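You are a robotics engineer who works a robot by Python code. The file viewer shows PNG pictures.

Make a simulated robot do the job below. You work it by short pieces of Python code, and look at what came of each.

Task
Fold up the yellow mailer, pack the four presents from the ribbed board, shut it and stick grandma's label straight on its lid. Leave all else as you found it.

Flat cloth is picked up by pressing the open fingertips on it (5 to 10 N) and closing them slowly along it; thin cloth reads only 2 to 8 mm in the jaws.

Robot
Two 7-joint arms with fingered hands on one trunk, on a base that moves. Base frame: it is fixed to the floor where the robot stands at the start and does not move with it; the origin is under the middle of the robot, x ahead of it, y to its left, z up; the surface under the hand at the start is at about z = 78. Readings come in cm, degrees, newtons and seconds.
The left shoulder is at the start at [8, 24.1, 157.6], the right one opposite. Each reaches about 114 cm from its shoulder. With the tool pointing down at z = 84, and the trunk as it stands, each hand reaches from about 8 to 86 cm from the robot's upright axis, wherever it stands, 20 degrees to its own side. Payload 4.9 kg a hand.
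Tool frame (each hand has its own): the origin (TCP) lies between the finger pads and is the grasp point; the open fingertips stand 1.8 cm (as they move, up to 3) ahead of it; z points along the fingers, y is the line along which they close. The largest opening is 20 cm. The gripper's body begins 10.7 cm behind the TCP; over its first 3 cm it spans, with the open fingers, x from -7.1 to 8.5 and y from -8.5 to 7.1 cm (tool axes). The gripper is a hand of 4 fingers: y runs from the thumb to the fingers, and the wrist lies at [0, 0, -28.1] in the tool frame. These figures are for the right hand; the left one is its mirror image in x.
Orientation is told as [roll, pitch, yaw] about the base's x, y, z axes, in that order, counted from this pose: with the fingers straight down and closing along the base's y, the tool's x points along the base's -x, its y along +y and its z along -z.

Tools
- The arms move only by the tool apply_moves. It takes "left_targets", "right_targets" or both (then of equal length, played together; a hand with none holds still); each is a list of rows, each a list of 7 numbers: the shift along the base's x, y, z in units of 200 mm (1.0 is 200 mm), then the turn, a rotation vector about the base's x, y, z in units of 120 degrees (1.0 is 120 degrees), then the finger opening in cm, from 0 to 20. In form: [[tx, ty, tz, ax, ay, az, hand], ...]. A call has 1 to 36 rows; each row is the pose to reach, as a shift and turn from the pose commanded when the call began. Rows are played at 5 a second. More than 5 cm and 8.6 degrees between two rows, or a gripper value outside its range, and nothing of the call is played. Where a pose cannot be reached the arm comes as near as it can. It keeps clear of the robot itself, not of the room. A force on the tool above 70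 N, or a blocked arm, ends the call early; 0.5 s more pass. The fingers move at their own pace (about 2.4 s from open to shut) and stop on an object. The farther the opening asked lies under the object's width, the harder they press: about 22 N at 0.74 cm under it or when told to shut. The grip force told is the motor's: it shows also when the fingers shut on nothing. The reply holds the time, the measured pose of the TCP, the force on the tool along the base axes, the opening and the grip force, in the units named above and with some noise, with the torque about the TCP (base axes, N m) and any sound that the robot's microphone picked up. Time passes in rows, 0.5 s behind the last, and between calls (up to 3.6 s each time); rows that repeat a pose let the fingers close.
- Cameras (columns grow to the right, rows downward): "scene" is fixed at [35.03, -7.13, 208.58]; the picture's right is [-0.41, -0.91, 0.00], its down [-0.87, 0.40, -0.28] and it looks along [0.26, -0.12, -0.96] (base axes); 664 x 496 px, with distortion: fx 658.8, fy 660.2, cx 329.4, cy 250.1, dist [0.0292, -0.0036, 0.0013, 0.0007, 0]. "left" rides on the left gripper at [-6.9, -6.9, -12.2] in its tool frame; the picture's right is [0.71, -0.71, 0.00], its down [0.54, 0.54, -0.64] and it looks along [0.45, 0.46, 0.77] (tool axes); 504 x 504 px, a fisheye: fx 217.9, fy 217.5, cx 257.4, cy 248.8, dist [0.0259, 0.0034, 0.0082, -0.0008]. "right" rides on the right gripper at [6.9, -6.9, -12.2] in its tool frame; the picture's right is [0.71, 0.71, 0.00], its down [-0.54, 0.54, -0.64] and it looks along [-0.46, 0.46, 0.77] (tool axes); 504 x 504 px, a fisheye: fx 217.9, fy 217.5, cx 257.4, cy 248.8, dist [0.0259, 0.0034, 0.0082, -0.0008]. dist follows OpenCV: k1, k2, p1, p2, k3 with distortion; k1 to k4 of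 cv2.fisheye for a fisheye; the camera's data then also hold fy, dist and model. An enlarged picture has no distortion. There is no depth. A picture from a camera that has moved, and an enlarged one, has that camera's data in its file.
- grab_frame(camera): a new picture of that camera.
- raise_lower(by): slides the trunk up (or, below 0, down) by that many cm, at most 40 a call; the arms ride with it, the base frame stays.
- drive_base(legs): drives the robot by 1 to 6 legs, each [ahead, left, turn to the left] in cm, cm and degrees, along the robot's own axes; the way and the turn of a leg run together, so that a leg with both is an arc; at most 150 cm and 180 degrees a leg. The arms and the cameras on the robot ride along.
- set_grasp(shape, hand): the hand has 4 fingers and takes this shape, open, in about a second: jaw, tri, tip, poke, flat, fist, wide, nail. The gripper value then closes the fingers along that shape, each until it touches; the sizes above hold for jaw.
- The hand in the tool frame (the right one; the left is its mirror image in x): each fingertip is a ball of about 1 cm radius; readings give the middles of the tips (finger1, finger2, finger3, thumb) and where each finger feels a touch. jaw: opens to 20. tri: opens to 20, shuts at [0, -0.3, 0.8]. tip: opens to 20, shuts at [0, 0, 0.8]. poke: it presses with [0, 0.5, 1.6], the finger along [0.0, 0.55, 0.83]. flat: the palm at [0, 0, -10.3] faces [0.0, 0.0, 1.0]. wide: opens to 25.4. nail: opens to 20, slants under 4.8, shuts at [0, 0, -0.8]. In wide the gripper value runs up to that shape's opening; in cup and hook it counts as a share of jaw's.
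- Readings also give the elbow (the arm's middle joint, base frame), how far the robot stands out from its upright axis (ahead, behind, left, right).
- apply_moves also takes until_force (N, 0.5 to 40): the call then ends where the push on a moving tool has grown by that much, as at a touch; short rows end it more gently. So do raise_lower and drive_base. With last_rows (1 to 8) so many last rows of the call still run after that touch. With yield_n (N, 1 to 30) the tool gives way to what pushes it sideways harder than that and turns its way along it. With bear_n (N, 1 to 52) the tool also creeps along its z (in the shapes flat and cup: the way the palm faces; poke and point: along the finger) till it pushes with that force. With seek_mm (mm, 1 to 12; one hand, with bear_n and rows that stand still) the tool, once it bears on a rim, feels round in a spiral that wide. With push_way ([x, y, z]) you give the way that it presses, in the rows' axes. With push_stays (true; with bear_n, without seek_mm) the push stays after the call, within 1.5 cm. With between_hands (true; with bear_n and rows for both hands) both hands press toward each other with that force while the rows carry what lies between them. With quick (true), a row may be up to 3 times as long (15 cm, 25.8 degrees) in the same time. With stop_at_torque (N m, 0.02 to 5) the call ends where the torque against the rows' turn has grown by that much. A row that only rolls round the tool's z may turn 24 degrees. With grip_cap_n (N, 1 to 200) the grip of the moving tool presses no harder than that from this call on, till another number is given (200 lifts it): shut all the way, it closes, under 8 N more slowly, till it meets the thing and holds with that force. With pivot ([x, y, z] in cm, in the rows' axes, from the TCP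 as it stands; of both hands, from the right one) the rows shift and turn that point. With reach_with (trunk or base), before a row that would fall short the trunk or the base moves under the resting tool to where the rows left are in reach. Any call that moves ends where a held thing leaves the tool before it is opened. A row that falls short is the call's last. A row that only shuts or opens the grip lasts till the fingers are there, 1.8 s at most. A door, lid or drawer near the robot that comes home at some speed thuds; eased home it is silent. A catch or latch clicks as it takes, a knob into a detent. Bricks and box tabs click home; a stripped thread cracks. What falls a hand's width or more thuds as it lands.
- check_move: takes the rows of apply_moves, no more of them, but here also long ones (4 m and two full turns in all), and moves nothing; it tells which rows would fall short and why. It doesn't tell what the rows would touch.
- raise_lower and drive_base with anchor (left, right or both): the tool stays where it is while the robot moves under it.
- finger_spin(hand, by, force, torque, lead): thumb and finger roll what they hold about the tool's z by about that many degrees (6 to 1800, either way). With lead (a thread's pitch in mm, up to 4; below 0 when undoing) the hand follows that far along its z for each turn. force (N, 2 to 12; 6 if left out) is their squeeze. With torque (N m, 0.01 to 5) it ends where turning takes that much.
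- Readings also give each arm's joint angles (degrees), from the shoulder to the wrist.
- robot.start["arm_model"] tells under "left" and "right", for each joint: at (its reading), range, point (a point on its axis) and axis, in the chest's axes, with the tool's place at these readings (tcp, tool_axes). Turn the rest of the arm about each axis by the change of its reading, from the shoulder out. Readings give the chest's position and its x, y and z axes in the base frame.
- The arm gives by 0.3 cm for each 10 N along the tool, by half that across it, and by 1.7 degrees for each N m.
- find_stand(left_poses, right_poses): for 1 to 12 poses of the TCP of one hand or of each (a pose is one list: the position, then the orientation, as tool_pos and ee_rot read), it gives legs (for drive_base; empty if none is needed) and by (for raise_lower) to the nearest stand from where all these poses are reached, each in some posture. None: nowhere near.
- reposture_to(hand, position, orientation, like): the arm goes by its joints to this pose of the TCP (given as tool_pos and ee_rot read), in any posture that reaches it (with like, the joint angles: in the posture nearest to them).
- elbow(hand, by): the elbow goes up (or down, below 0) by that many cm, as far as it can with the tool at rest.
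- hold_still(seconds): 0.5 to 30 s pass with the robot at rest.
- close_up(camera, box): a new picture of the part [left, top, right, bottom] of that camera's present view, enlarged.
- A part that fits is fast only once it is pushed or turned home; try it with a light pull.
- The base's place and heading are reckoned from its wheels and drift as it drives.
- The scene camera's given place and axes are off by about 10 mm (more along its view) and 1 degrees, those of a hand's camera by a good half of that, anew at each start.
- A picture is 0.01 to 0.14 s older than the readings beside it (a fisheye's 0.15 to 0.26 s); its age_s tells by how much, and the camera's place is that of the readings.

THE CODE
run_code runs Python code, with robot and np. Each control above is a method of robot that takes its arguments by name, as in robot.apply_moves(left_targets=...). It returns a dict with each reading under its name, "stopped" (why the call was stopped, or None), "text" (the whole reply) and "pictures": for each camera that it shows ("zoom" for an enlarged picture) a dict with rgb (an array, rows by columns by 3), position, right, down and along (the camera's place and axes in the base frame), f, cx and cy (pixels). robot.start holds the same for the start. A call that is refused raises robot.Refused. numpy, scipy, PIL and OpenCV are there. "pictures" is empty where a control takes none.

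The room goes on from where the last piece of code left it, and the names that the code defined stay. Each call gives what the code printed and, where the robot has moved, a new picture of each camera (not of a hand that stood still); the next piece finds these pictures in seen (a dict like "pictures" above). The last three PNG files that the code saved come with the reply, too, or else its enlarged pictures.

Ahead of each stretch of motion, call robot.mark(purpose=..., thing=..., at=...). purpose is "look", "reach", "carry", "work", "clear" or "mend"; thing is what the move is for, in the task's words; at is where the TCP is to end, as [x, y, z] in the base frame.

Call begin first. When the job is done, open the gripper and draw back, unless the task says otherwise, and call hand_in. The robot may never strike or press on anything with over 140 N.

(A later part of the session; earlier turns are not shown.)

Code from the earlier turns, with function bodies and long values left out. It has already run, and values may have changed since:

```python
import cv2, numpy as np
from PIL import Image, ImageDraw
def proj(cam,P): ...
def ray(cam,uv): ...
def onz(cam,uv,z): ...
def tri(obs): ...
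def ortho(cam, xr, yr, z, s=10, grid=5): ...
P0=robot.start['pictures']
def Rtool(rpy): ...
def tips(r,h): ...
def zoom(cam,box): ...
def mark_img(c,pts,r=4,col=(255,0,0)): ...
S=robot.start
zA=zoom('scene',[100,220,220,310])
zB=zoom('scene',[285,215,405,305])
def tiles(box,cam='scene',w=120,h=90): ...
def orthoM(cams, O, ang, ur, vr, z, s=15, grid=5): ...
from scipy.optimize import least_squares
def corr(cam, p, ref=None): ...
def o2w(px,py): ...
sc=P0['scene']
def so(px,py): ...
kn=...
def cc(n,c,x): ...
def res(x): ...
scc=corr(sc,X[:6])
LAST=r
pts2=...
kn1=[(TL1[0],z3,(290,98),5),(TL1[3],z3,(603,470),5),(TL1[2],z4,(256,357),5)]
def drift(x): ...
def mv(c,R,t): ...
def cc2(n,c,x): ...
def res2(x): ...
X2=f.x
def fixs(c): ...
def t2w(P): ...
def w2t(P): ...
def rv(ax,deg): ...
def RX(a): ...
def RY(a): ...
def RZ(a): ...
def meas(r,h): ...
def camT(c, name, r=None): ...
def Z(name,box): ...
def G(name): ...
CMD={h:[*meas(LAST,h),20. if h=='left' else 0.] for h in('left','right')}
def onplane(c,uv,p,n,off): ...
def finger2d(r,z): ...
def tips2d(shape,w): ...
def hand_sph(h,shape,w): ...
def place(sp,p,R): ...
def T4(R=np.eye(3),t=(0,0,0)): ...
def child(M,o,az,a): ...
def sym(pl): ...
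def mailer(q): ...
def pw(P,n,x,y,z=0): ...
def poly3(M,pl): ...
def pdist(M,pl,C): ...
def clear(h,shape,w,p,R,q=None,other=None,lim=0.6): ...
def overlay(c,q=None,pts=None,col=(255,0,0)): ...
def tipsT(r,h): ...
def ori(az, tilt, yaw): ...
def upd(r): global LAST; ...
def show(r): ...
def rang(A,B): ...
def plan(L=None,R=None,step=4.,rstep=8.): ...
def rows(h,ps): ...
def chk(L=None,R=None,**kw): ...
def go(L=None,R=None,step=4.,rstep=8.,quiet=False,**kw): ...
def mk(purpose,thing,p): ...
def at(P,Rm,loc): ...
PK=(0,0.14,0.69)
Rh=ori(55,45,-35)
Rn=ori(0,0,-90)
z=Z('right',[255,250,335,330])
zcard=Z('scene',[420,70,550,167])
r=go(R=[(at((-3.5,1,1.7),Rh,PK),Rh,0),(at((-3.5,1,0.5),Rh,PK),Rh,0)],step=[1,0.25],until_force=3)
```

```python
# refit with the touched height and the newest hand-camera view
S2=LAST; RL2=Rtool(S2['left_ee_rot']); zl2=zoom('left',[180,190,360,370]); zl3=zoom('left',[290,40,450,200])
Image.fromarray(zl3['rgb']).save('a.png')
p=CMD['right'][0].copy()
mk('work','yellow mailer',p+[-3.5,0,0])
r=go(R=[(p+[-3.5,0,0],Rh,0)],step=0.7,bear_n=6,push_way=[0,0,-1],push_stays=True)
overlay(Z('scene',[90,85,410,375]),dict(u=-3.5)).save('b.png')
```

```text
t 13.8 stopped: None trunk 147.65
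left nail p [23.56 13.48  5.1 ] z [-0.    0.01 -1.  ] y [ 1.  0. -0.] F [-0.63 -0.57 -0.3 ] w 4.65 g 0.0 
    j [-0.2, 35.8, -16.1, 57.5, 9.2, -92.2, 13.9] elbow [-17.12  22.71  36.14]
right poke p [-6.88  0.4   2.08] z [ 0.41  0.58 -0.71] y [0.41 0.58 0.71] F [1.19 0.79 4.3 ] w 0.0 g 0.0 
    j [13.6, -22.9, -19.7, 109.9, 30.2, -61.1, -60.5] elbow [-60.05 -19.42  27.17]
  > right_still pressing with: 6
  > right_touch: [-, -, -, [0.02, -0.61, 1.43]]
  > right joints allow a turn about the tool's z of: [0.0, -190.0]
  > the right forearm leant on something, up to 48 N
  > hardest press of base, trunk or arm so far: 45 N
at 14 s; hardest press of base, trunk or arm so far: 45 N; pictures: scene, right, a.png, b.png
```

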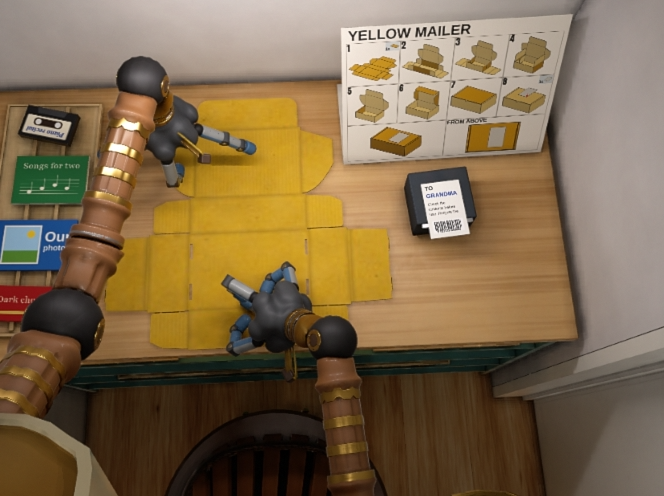

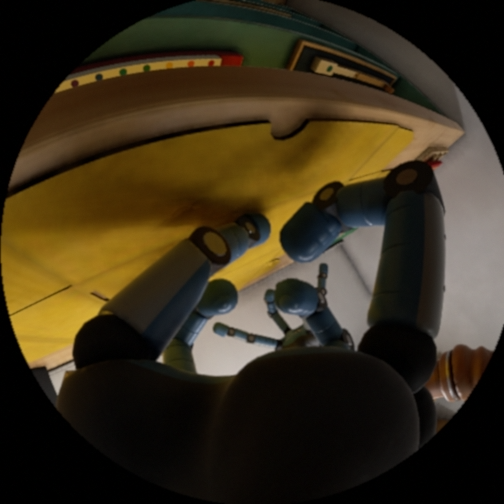

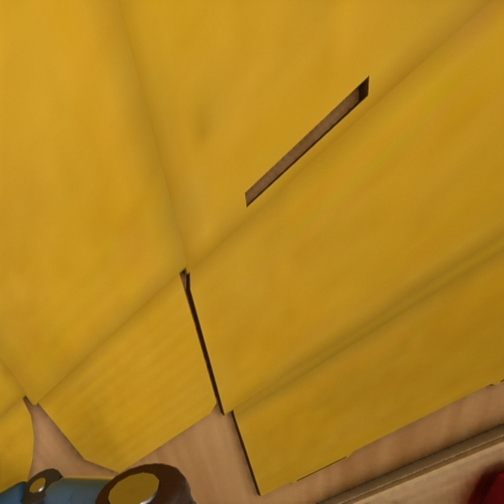

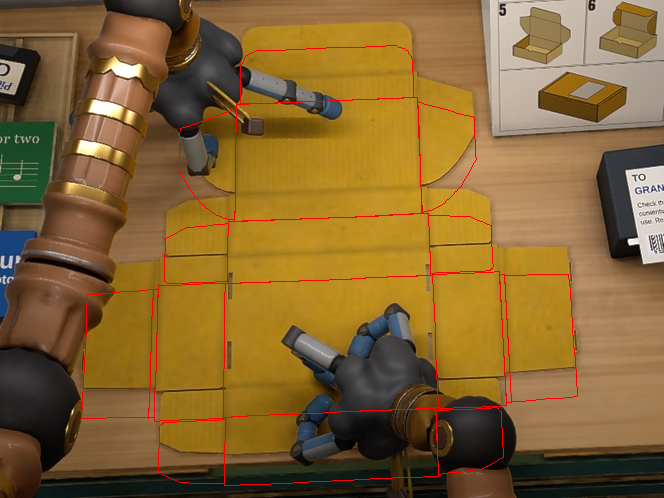

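```python
mk('mend','yellow mailer',CMD['right'][0])
r=robot.elbow(hand='right',by=8); upd(r); show(r); print(tipsT(r,'right')[3])
```

```text
t 19.1 stopped: None trunk 147.83
left nail p [23.47 13.48  5.26] z [-0.  0. -1.] y [ 1.  0. -0.] F [ 0.11 -0.28 -0.5 ] w 4.65 g 0.0 
    j [-0.2, 35.8, -16.1, 57.6, 9.1, -92.2, 13.9] elbow [-17.11  22.65  35.84]
right poke p [-7.11  0.55  2.  ] z [ 0.41  0.58 -0.71] y [0.41 0.58 0.71] F [ 0.67 -0.06  9.3 ] w 0.0 g 0.1 
    j [-103.6, -41.9, 40.6, 110.1, 13.0, -33.3, 18.5] elbow [-37.33 -50.56  34.66]
  > right_touch: [-, -, -, [0.08, -0.58, 1.43]]
  > the right forearm leant on something, up to 38 N
  > hardest press of base, trunk or arm so far: 45 N
[-6.78  1.08  1.42]
at 19 s; hardest press of base, trunk or arm so far: 45 N; pictures: scene, right
```

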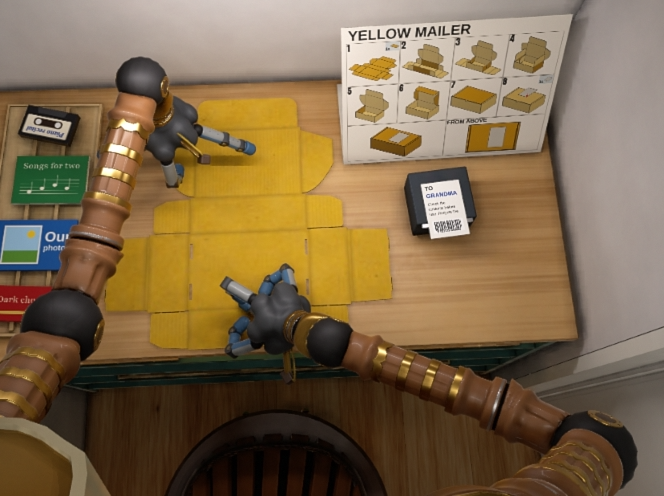

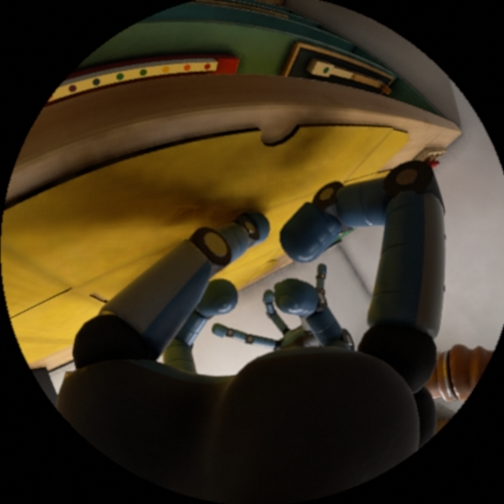

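```python
pts3=pts2+[[so(*a),('left2',c,b,2.5)] for a,c,b in [((233,231),zl2,(202,198)),((371,169),zl2,(30,152)),((368,682),zl3,(245,193)),((359,682),zl3,(246,207)),((368,748),zl3,(369,76)),((359,748),zl3,(368,96)),((371,477),zl3,(24,397)),((191.5,637),zl3,(221,413)),((24,652),zl3,(258,495))]]
kn2=[(tips(S2,'left')[1],zl2,(130,231),4),(tips(S2,'left')[3],zl2,(301,110),4)]
def res3(x):
    r=[x[0:3]/1,x[3:6]/1.2,x[6:9]/.6,x[9:12]/.6,x[12:15]/.6,x[15:18]/.6,[(x[18]-78.23)/0.08],x[19:22]/np.array([.5,.5,.5])]
    R,t=drift(x[19:22])
    for i,ob in enumerate(pts3):
        P=np.array([x[22+2*i],x[23+2*i],x[18]])
        for n,c,uv,s in ob:
            c2=mv(corr(c,x[6:12],RL2),R,t) if n=='left2' else cc2(n,c,x)
            r.append((proj(c2,P)-uv)/s)
    for P,(n,c,uv,s) in kn: r.append((proj(cc(n,c,x),P)-uv)/(s*1.5))
    for P,c,uv,s in kn1: r.append((proj(corr(c,x[:6]),R@P+t)-uv)/s)
    for P,c,uv,s in kn2: r.append((proj(corr(c,x[6:12],RL2),P)-uv)/s)
    return np.concatenate(r)
x0=np.concatenate([X2[:22]]+[onz(scc,ob[0][2],78)[:2] for ob in pts3])
f=least_squares(res3,x0,loss='soft_l1'); X3=f.x; print(X3[:6],X3[6:12],X3[12:18],X3[18],X3[19:22]); print(f.fun[-72:])
Rd,td=drift(X3[19:22]); SC=mv(corr(sc,X3[:6]),Rd.T,-Rd.T@td); CAL={'left':X3[6:12].copy(),'right':X3[12:18].copy()}
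sl=np.array([onz(fixs(c),uv,X3[18]) for c,uv in((zA,(504.5,174)),(zA,(501,397)),(zB,(117,176)),(zB,(125,396)))])
O1=sl.mean(0); d=(sl[0]+sl[1]-sl[2]-sl[3]); ang1=np.degrees(np.arctan2(d[1],d[0]))-90; print(O1,ang1,np.linalg.norm(d)/2); k=np.linalg.norm(d)/2/23.661
Z0=X3[18]-0.18; RT=RZ(ang1); OT=np.array([O1[0],O1[1],Z0]); upd(LAST); print(k,CMD)
overlay(Z('left',[180,120,400,340]),{},tipsT(LAST,'left')).save('a.png')
overlay(Z('scene',[90,85,410,375]),{},tipsT(LAST,'left')).save('b.png')
overlay(G('right'),{}).save('c.png')
```

```text
[-0.21  0.14  0.74 -0.96  0.05 -1.41] [-0.35  0.18 -0.79 -0.01 -0.08  0.98] [-0.36 -0.98 -0.05 -0.11  0.13 -0.16] 78.13745614982784 [-0.38 -0.15  0.42]
[ 0.02  0.11 -0.15  0.31 -0.   -0.15  0.23 -0.38 -0.16 -0.11 -0.07 -0.31
 -0.18 -0.31  0.2  -0.41  0.07  0.36 -0.43  0.06 -0.12  0.17 -0.47 -0.21
 -0.08 -0.07 -0.04 -0.31  0.06 -0.23  1.09  0.14  0.02 -0.18  0.78  0.03
 -1.09  0.84 -0.48 -2.06  0.34  1.64  2.76 -0.69  0.18 -1.09  0.98  0.24
 -1.04  0.77  0.6  -0.26 -0.13  0.41  1.09 -0.32 -0.58  0.24  0.19 -1.06
  0.02 -0.72  0.44  1.08 -1.77  2.37  0.64 -0.09  0.93 -0.63 -0.48  1.53]
[71.94 -6.73 78.14] -21.62524063196649 23.38834897031227
0.9884767748747841 {'left': [array([23.3 , 13.46,  5.08]), array([[-0.,  1., -0.],
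       [ 1.,  0.,  0.],
       [ 0., -0., -1.]]), 4.4], 'right': [array([-7.25,  0.59,  1.62]), array([[-0.82,  0.41,  0.41],
       [ 0.58,  0.58,  0.58],
       [ 0.  ,  0.71, -0.71]]), 0.0]}
at 19 s; hardest press of base, trunk or arm so far: 45 N; pictures: a.png, b.png, c.png
```

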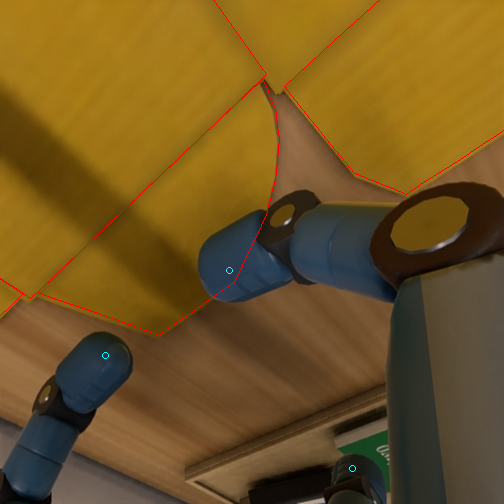

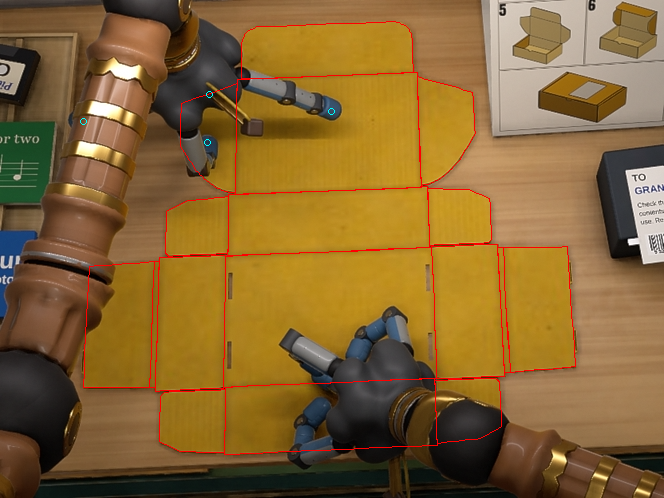

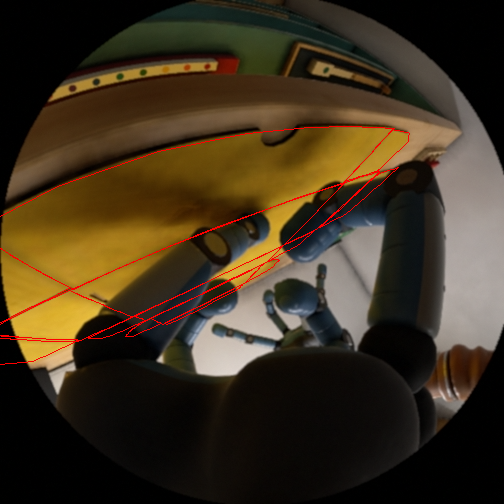

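```python
cl0=camT(P0['left'],'left',S)
for uv in[(270,283),(186,136),(440,225)]: print('floor',onz(cl0,uv,-78))
mk('reach','yellow mailer',(-3.5,1,2))
p=CMD['right'][0].copy()
r=go(R=[(p+[0.5,0,1.2],Rh,0),(at((-3.3,2,2.2),Rh,PK),Rh,0)],step=2,quiet=True)
r=robot.raise_lower(by=-7,anchor='both'); upd(r); show(r)
Rs=ori(195,5,-75)
NL=np.array([0,2.5,0.35])
E=np.array([29.55,14.1,0]); n=np.array([np.cos(np.radians(15)),np.sin(np.radians(15)),0])
print(clear('left','nail',4.4,at(E+1.3*n+[0,0,0.1],Rs,NL),Rs,{}))
chk(L=[(at(E+1.3*n+[0,0,1],Rs,NL),Rs,4.4),(at(E+1.3*n,Rs,NL),Rs,4.4)])
```

```text
floor [-137.43   54.84  -78.  ]
floor [-20.4   55.14 -78.  ]
floor [-132.61  -85.5   -78.  ]
t 21.8 stopped: None trunk 140.96
left nail p [23.41 13.4   5.16] z [-0.  0. -1.] y [1. 0. 0.] F [0.46 0.18 0.4 ] w 4.65 g 0.1 
    j [0.6, 36.1, -16.0, 66.7, 9.4, -101.4, 14.5] elbow [-16.98  22.97  29.1 ]
right poke p [-3.78  1.41  2.38] z [ 0.4   0.58 -0.71] y [0.41 0.58 0.7 ] F [ 0.83 -0.21 -0.5 ] w 0.0 g 0.0 
    j [-102.2, -39.0, 49.7, 117.1, 24.1, -44.9, 6.1] elbow [-38.04 -48.91  26.58]
  > hardest press of base, trunk or arm so far: 45 N
['table/f2tip -1.1', 'wL/thtip -0.7']
every row is in reach
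left fingertips at the last pose, as now bent (base frame): [[101.8, -18.7, 79.7], [106.5, -4.6, 79.0], [105.2, 10.3, 79.7], [100.3, -3.8, 79.5]]
at 22 s; hardest press of base, trunk or arm so far: 45 N; pictures: scene, right
```

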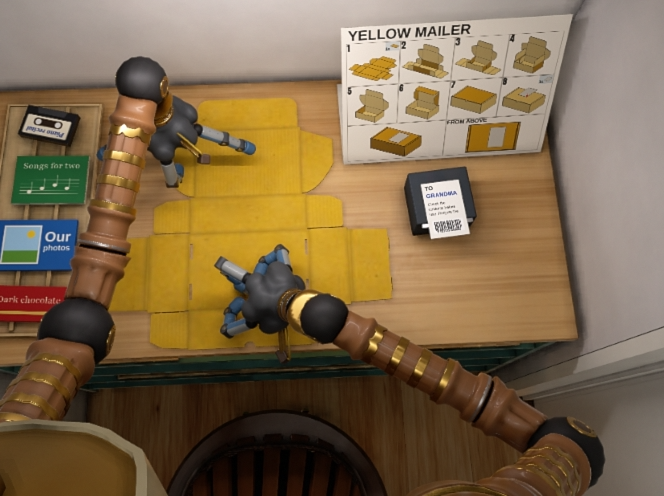

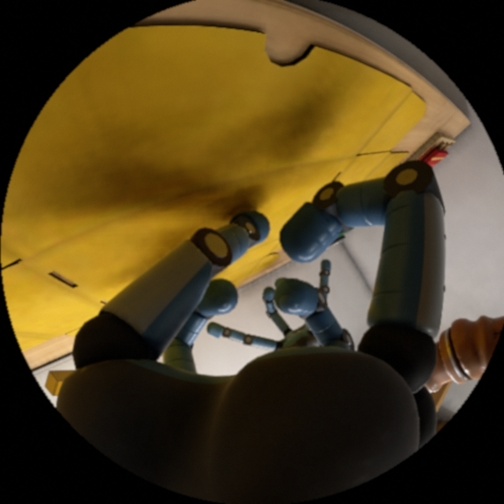

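```python
_t2=tips2d
def tips2d(shape,w):
    if shape=='nail' and w<=4.8: return [(14.6,-1.3),(w/2+.9,-.8)]*2
    return _t2(shape,w)
mk('reach','yellow mailer',at(E+1.3*n,Rs,NL))
r=go(L=[(at(E+1.5*n+[0,0,2.5],Rs,NL),Rs,4.4),(at(E+1.3*n+[0,0,0.8],Rs,NL),Rs,4.4)],R=[(at((-3.3,2,1.8),Rh,PK),Rh,0),(at((-3.3,2,1.3),Rh,PK),Rh,0)],step=[3,1],quiet=True)
p=CMD['right'][0].copy()
r=go(R=[(p,Rh,0)]*4,bear_n=9,push_way=[0,0,-1],push_stays=True,quiet=True)
r=go(L=[(at(E+1.3*n+[0,0,-0.6],Rs,NL),Rs,4.4)],step=0.15,until_force=2.5)
print(r['left_fingertips'],tipsT(r,'left'))
overlay(Z('left',[160,190,320,350]),{},tipsT(LAST,'left')).save('a.png')
```

```text
t 26.6 stopped: stopped in row 8 (left hand): the force on the tool changed by as much as was asked; the commanded pose now lies on the row's line, as far along as the tool got trunk 140.83
left nail p [28.49 13.77  0.49] z [-0.08 -0.03 -1.  ] y [ 0.96  0.26 -0.09] F [-1.1  -0.22  1.8 ] w 4.37 g 0.0 
    j [-3.6, 51.3, -11.2, 31.8, 11.1, -87.1, 24.4] elbow [-9.2  20.66 37.97]
right poke p [-3.6   1.6   1.68] z [ 0.41  0.58 -0.7 ] y [0.4  0.58 0.71] F [ 0.86  0.55 11.4 ] w 0.0 g 0.0 
    j [-96.2, -34.7, 48.3, 116.0, 25.7, -45.6, -1.6] elbow [-41.14 -47.06  24.74]
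  > left_touch: [-, [0.01, 3.14, 0.14], -, -]
  > right_still pressing with: 9
  > right_touch: [-, -, -, [0.08, -0.66, 1.39]]
  > left joints allow a turn about the tool's z of: [200.0, -150.0]
  > hardest press of base, trunk or arm so far: 45 N
  > stopped in row 8 (left hand): the force on the tool changed by as much as was asked; the commanded pose now lies on the row's line, as far along as the tool got
[[-14.62, 0.0, -1.38], [0.02, 3.03, -0.81], [14.58, -0.09, -1.37], [0.03, -3.16, -0.87]] [[32.4  -0.31  1.92]
 [31.47 14.6   1.03]
 [24.74 27.87  1.81]
 [25.52 13.01  1.64]]
at 27 s; hardest press of base, trunk or arm so far: 45 N; pictures: scene, right, left, a.png
```

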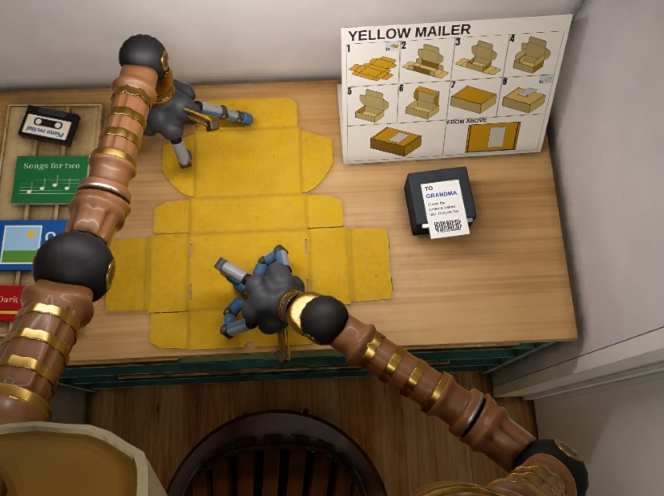

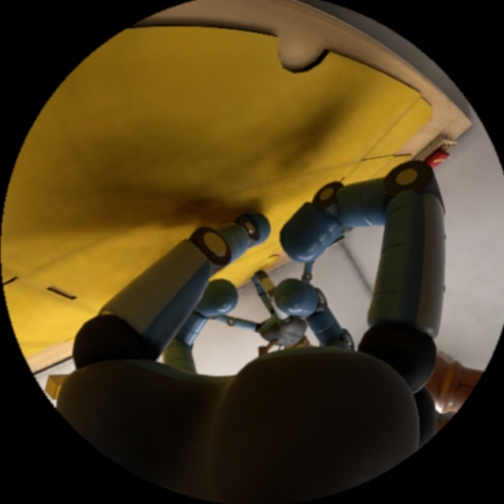

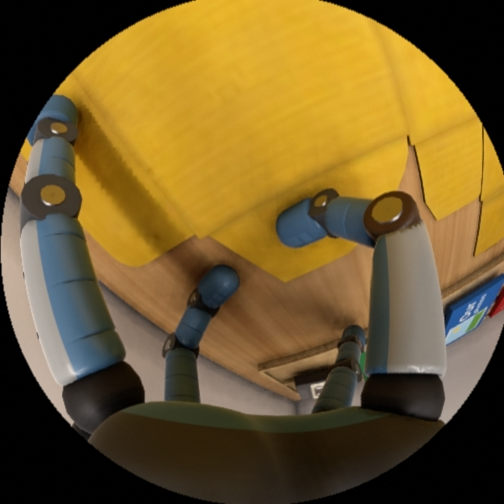

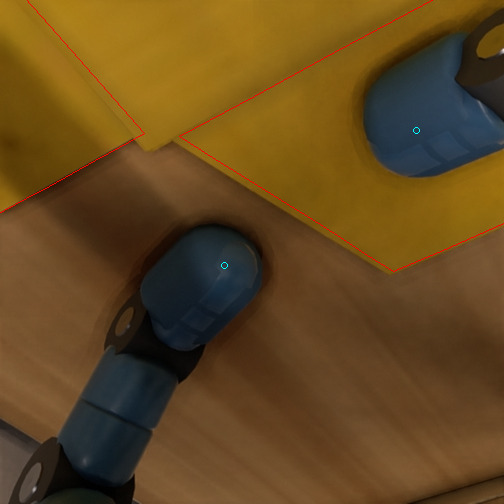

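```python
BL=np.array([0,3.05,-0.8])
b=CMD['left'][0]+CMD['left'][1]@BL
Rs1=ori(195,1,-75)
mk('work','yellow mailer',at(b-1.3*n,Rs1,BL))
r=go(L=[(at(b-0.4*n,Rs1,BL),Rs1,4.4),(at(b-1.3*n,Rs1,BL),Rs1,4.4),(at(b-1.3*n,Rs1,BL),Rs1,4.4)],step=0.2,bear_n=4,push_way=[0,0,-1])
print(r['left_fingertips'],tipsT(r,'left'))
overlay(Z('left',[180,225,270,315]),{},tipsT(LAST,'left')).save('a.png')
```

```text
t 28.9 stopped: None trunk 140.83
left nail p [27.37 13.6   0.39] z [-0.02 -0.   -1.  ] y [ 0.97  0.26 -0.02] F [2.25 1.11 6.2 ] w 4.31 g 0.1 
    j [-2.7, 43.6, -12.4, 46.4, 8.9, -90.2, 26.6] elbow [-13.28  21.4   33.29]
right poke p [-3.6   1.61  2.06] z [ 0.41  0.58 -0.7 ] y [0.39 0.58 0.71] F [1.49 1.67 9.4 ] w 0.0 g 0.1 
    j [-96.3, -34.7, 48.6, 116.2, 25.8, -45.9, -1.6] elbow [-41.1  -47.31  24.36]
  > left_touch: [-, -, -, [0.07, -2.83, 0.09]]
  > right_still pressing with: 9
  > right_touch: [-, -, -, [0.04, -0.83, 1.49]]
  > left joints allow a turn about the tool's z of: [210.0, -160.0]
  > hardest press of base, trunk or arm so far: 45 N
[[-14.62, 0.0, -1.38], [0.01, 3.2, -0.65], [14.58, -0.09, -1.37], [0.05, -3.13, -0.79]] [[31.18 -0.52  1.75]
 [30.46 14.44  0.99]
 [23.52 27.66  1.79]
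 [24.34 12.84  1.23]]
at 29 s; hardest press of base, trunk or arm so far: 45 N; pictures: scene, left, a.png
```

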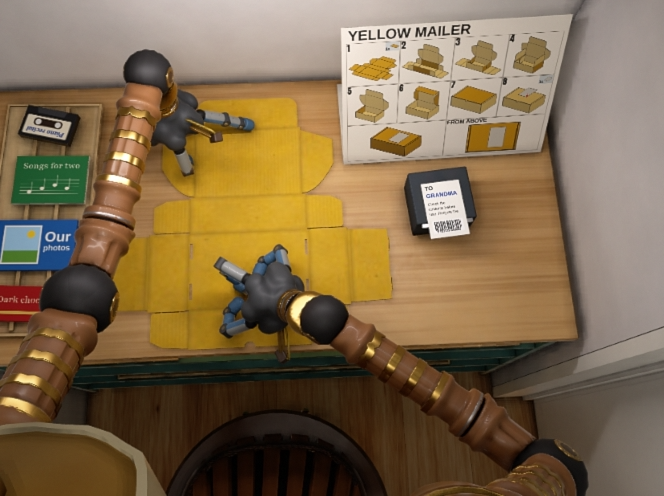

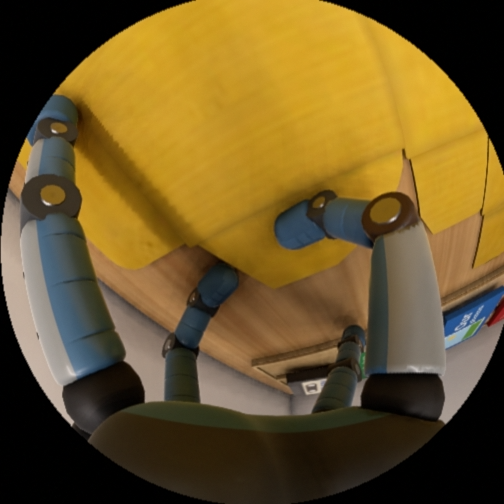

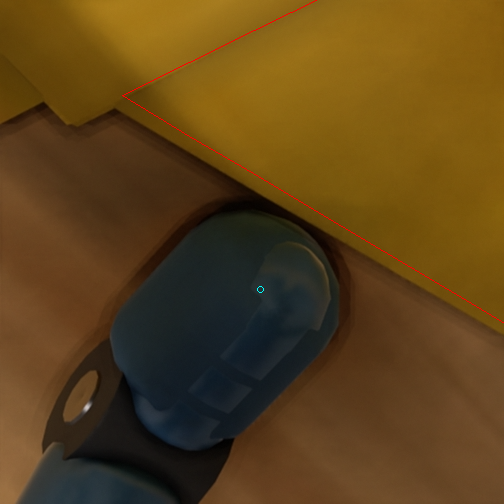

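```python
print(LAST['right_fingertips'])
b=CMD['left'][0]+CMD['left'][1]@BL
Rs2=ori(195,2.8,-75)
r=go(L=[(at(b,Rs2,BL),Rs2,4.4)]*2+[(at(b-0.45*n,Rs2,BL),Rs2,4.4)]*3,step=0.12,bear_n=3,push_way=[0,0,-1])
print(r['left_fingertips'],tipsT(r,'left'),r['left_moment'])
overlay(Z('left',[180,225,270,315]),{},tipsT(LAST,'left')).save('a.png')
```

```text
[[3.39, -0.01, -3.84], [-0.08, 3.38, -3.73], [-3.38, -0.06, -3.93], [-0.09, -0.01, 0.92]]
t 31.0 stopped: None trunk 140.83
left nail p [26.91 13.49  0.37] z [-0.04 -0.01 -1.  ] y [ 0.97  0.26 -0.04] F [6.56 1.63 1.9 ] w 4.05 g 0.1 
    j [-2.8, 44.1, -12.0, 45.5, 9.6, -90.9, 26.3] elbow [-12.91  21.4   33.55]
right poke p [-3.61  1.56  1.77] z [ 0.41  0.58 -0.7 ] y [0.4  0.58 0.71] F [-1.66 -1.52  9.1 ] w 0.0 g 0.0 
    j [-96.2, -34.7, 48.3, 116.3, 25.7, -46.0, -1.5] elbow [-41.06 -46.96  24.77]
  > left_mean force: [5.07, -0.53, 1.62]
  > left_touch: [[-13.8, 0.02, 0.1], [-0.45, 2.32, -0.02], [13.67, 0.01, 0.35], -]
  > right_mean force: [-1.42, -0.49, 8.2]
  > right_still pressing with: 9
  > right_touch: [-, -, -, [0.08, -0.54, 1.47]]
  > left joints allow a turn about the tool's z of: [210.0, -160.0]
  > hardest press of base, trunk or arm so far: 45 N
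[[-13.82, -0.03, -0.77], [0.13, 2.87, -0.87], [13.59, -0.02, -0.57], [-0.11, -2.6, -1.06]] [[30.5   0.15  1.19]
 [29.68 14.37  1.12]
 [23.39 26.62  0.9 ]
 [24.47 12.73  1.54]] [-0.22, 0.03, 0.04]
at 31 s; hardest press of base, trunk or arm so far: 45 N; pictures: scene, left, a.png
```

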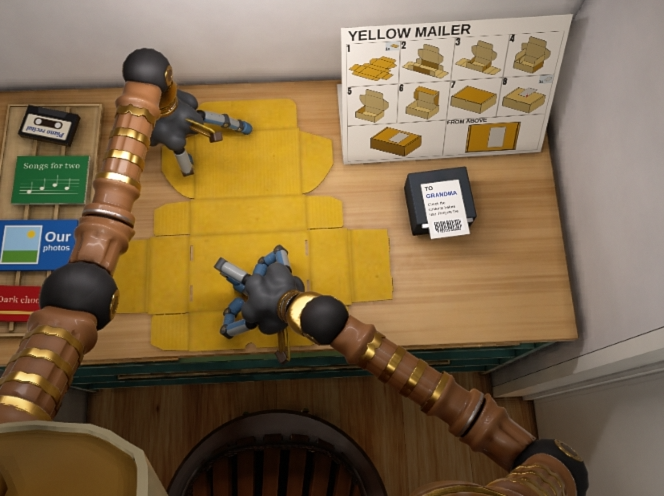

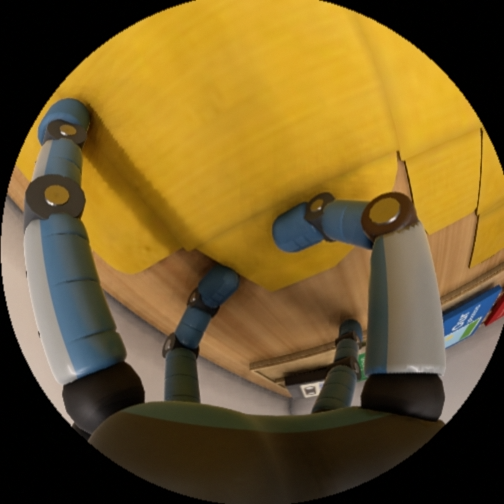

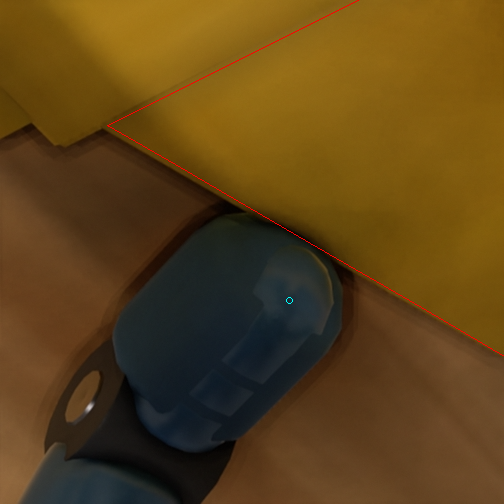

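```python
def about(p,Rm,c,ax,a):
    Q=rv(ax,a); c=np.array(c,float); return c+Q@(p-c),Q@Rm
def wv(v): return [float(x) for x in RT@np.array(v,float)]
p,Rm,_=CMD['left']; HB=np.array([7.85,0,0.1])
path=[(*about(p,Rm,HB,[0,-1,0],a),4.4) for a in(1,2,3.3,4.6,6)]
mk('work','yellow mailer',path[-1][0])
r=go(L=path,bear_n=3,push_way=wv([-1,0,-0.05]))
print(r['left_fingertips'],tipsT(r,'left'),r['left_moment'])
overlay(Z('left',[160,190,320,350]),{},tipsT(LAST,'left')).save('a.png')
```

```text
t 32.5 stopped: None trunk 140.82
left nail p [26.26 13.31  2.1 ] z [ 0.06 -0.01 -1.  ] y [0.96 0.26 0.05] F [-0.05  0.95  0.7 ] w 4.31 g 0.1 
    j [-1.5, 37.7, -12.7, 59.6, 7.5, -93.1, 27.5] elbow [-16.48  22.28  29.88]
right poke p [-3.61  1.56  1.72] z [ 0.41  0.58 -0.7 ] y [0.4  0.58 0.71] F [-2.94 -2.35  8.2 ] w 0.0 g 0.1 
    j [-96.3, -34.7, 48.5, 116.1, 25.8, -46.0, -1.6] elbow [-41.11 -47.46  24.32]
  > right_still pressing with: 9
  > right_touch: [-, -, -, [0.12, -0.76, 1.12]]
  > left joints allow a turn about the tool's z of: [220.0, -160.0]
  > hardest press of base, trunk or arm so far: 45 N
[[-14.64, -0.02, -1.3], [0.0, 3.22, -0.79], [14.56, 0.01, -1.31], [0.04, -3.18, -0.82]] [[29.96 -0.82  3.76]
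 [29.32 14.16  3.07]
 [22.42 27.39  3.06]
 [23.14 12.53  2.75]] [0.03, -0.01, 0.01]
at 33 s; hardest press of base, trunk or arm so far: 45 N; pictures: scene, left, a.png
```

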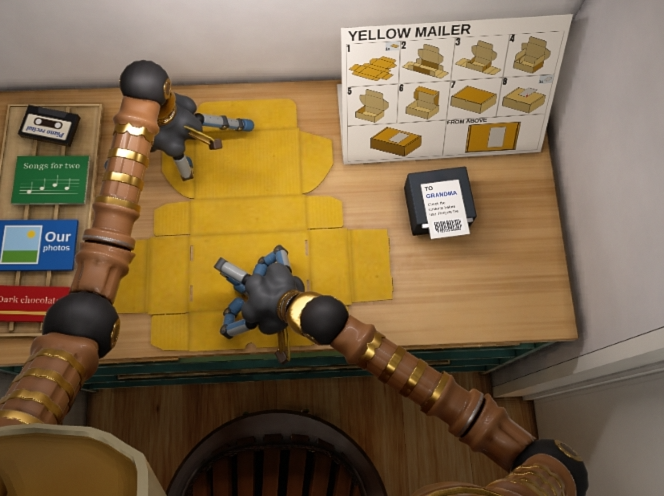

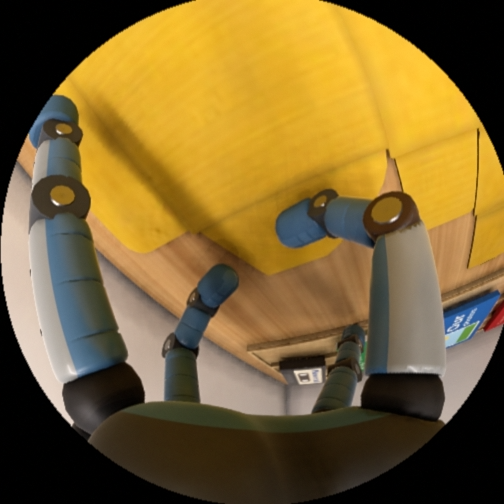

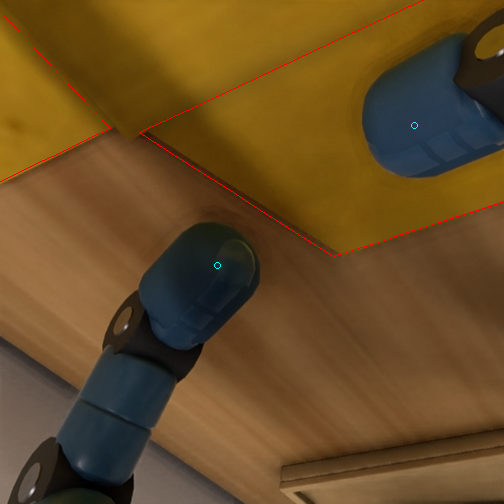

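```python
_m0=mailer
def mailer(q):
    P=_m0(q)
    if q.get('pitch'):
        B=P['base'][0]; c=(B@np.array([8.05*k,0,0,1]))[:3]; Q=rv(B[:3,1],q['pitch']); M=T4(Q,c-Q@c)
        P={n:(M@m,pl) for n,(m,pl) in P.items()}
    return P
def fitq(q,free,obs):
    def f(x):
        qq={**q,**dict(zip(free,x))}; P=mailer(qq)
        return np.concatenate([proj(c,pw(P,n,a*k,b*k))-uv for c,(n,a,b),uv in obs]+[1e-3*(x-[q.get(n,0) for n in free])])
    s=least_squares(f,[q.get(n,0.) for n in free]); print({n:round(float(v),2) for n,v in zip(free,s.x)},'rms',np.sqrt(np.mean(s.fun[:-len(free)]**2)).round(2)); return {**q,**dict(zip(free,s.x))}
zs=Z('scene',[95,180,405,365]); overlay(zs,{}).resize((1328,996)).save('a.png')
q1=dict(u=-4,pitch=75,B=75)
for nm,sh,Rb in(('poke a','poke',ori(100,22,-90)),('jaw','jaw',ori(100,35,10)),('jaw45','jaw',ori(100,30,-35))):
    loc=PK if sh=='poke' else (0,0,0.8)
    print(nm,clear('right',sh,0,at((10.3,-5,1.5),Rb,loc),Rb,q1,lim=1.5))
```

```text
poke a ['table/thtip 0.5', 'B/f32 1.1', 'B/thtip 0.3', 'eBR/f32 1.1', 'lid/thtip 1.0']
jaw ['table/thtip -0.1', 'B/f1tip 0.3', 'B/f2tip 0.9', 'B/f3tip 0.3', 'B/thtip -0.3', 'eBR/th1 1.5', 'lid/f2tip 1.5', 'lid/f3tip 0.4', 'lid/th2 0.2', 'wR/th1 1.2']
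jaw45 ['table/thtip 0.1', 'base/cam -0.0', 'F/cam 1.2', 'eFR/cam 1.0', 'B/f1tip 0.7', 'B/f2tip 0.7', 'B/f3tip -0.0', 'B/thtip -0.0', 'lid/f2tip 0.9', 'lid/f3tip 0.2', 'lid/thtip 1.2', 'sR/cam -0.5']
at 33 s; hardest press of base, trunk or arm so far: 45 N; pictures: a.png
```

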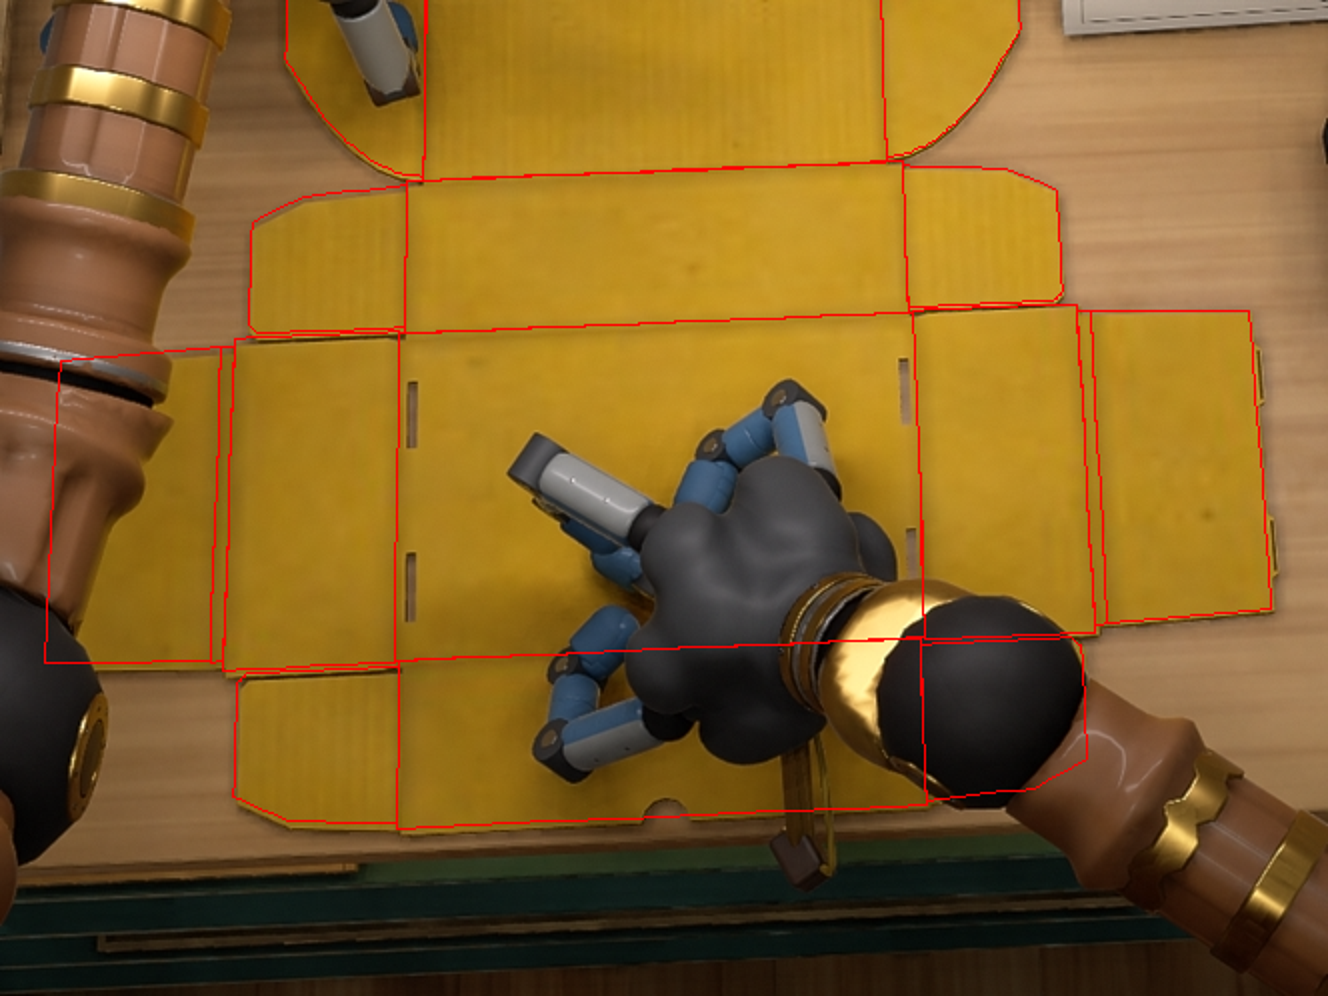

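```python
Rp=ori(70,15,-85)
pL=at((30.35,14.4,1.25),Rs,BL); pR=at((16.3,-15.5,1.3),Rp,PK)
mk('reach','yellow mailer',pR)
l0,Rl0,_=CMD['left']; p=CMD['right'][0]
Rmid=ori(62,28,-62)
print(clear('right','poke',0,pR,Rp,dict(u=-.2)))
r=go(L=[(l0+[0.2,0,0.2],Rl0,4.4),(l0+[0.6,0,0.2],ori(195,0,-75),4.4),(pL+[0,0,0.8],Rs,4.4),(pL,Rs,4.4)],
     R=[(p+[1.5,-1.2,2],Rh,0),(at((8,-8,4.5),Rmid,PK),Rmid,0),(pR+[0,0,1.5],Rp,0),(pR,Rp,0)],step=[3,4,3,0.8])
print(tipsT(r,'left')[1],tipsT(r,'right')[3])
overlay(G('right'),dict(u=-.2),tipsT(r,'right')).save('a.png')
```

```text
['table/thtip 0.3']
t 37.4 stopped: None trunk 140.75
left nail p [27.36 13.79  0.92] z [-0.08 -0.03 -1.  ] y [ 0.96  0.26 -0.09] F [ 0.67 -0.6   0.2 ] w 4.31 g 0.1 
    j [-3.0, 47.3, -11.1, 40.4, 10.6, -91.3, 25.1] elbow [-11.15  20.96  35.41]
right poke p [ 15.96 -15.81   1.97] z [ 0.08  0.24 -0.97] y [0.99 0.08 0.11] F [-2.36 -0.29  4.5 ] w 0.0 g 0.0 
    j [-45.0, 32.9, 65.8, 86.1, -15.0, -99.8, -25.0] elbow [-26.39  -8.85  26.21]
  > right_touch: [-, -, -, [-0.63, 0.02, 1.88]]
  > left joints allow a turn about the tool's z of: [200.0, -160.0]
  > right joints allow a turn about the tool's z of: [230.0, -170.0]
  > hardest press of base, trunk or arm so far: 45 N
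[30.52 14.64  1.42] [ 16.09 -15.59   1.21]
at 37 s; hardest press of base, trunk or arm so far: 45 N; pictures: scene, right, left, a.png
```

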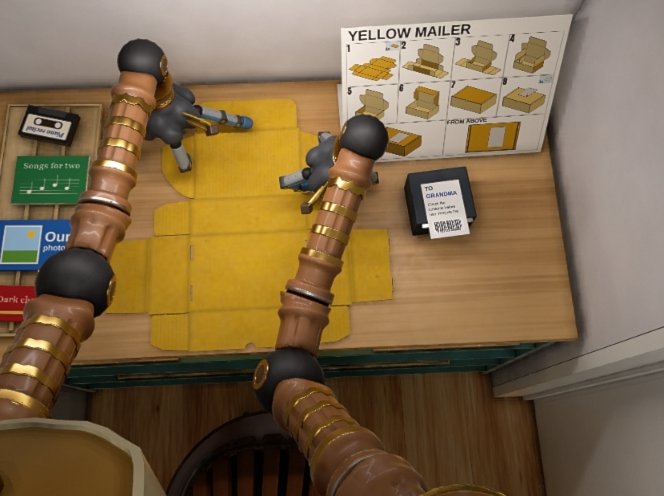

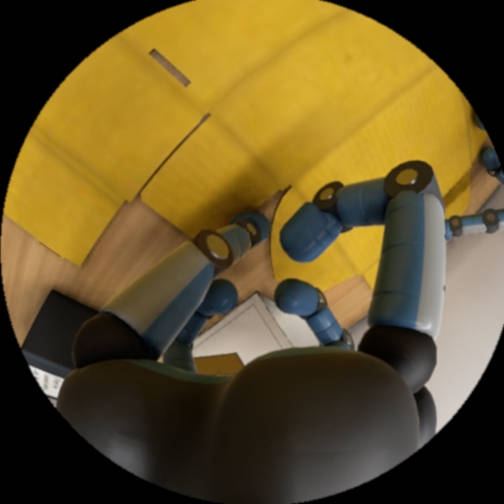

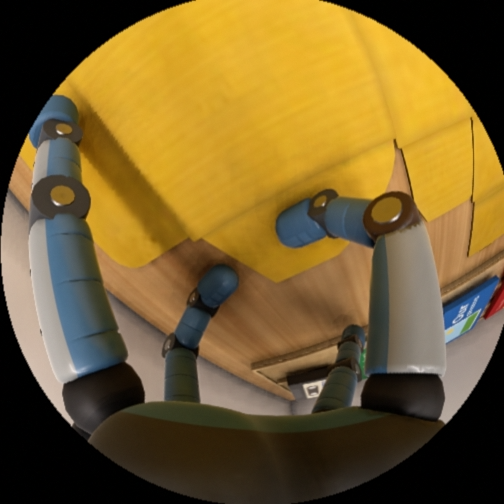

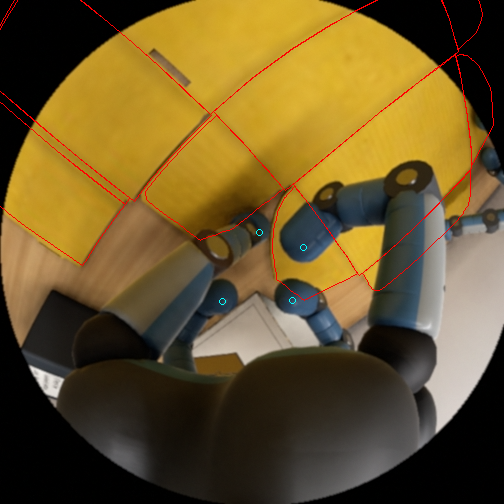

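```python
l0,Rl0,_=CMD['left']; p,Rr0,_=CMD['right']
l1=at((30.3,14.4,1.02),Rs,BL)
mk('work','yellow mailer',p+[-4.4,0,0])
r=go(L=[(l1,Rs,4.4),(l1,Rs,4.4),(l1+[-4.4,0,0],Rs,4.4)],R=[(p+[0,0,.05],Rr0,0),(p+[0,0,.05],Rr0,0),(p+[-4.4,0,.05],Rr0,0)],step=0.6,bear_n=2.5,push_way=[0,0,-1])
zs=Z('scene',[95,140,405,385]); overlay(zs,dict(u=-4.1)).resize((1328,996)).save('a.png')
```

```text
t 39.9 stopped: None trunk 140.74
left nail p [22.99 13.7   0.38] z [-0.08 -0.02 -1.  ] y [ 0.96  0.26 -0.08] F [1.26 0.07 3.4 ] w 4.32 g 0.0 
    j [-1.9, 38.3, -11.7, 56.1, 9.2, -97.8, 26.7] elbow [-15.98  22.2   30.05]
right poke p [ 11.58 -15.77   1.97] z [ 0.09  0.24 -0.97] y [0.99 0.08 0.11] F [ 0.28 -0.43  3.6 ] w 0.0 g 0.1 
    j [-51.9, 27.3, 69.0, 94.1, -10.7, -102.9, -22.8] elbow [-30.19  -9.26  23.52]
  > left_touch: [-, [-0.12, 3.13, 0.17], -, -]
  > right_touch: [-, -, -, [-0.61, -0.17, 1.9]]
  > left joints allow a turn about the tool's z of: [210.0, -160.0]
  > right joints allow a turn about the tool's z of: [240.0, -170.0]
  > hardest press of base, trunk or arm so far: 45 N
at 40 s; hardest press of base, trunk or arm so far: 45 N; pictures: scene, right, left, a.png
```

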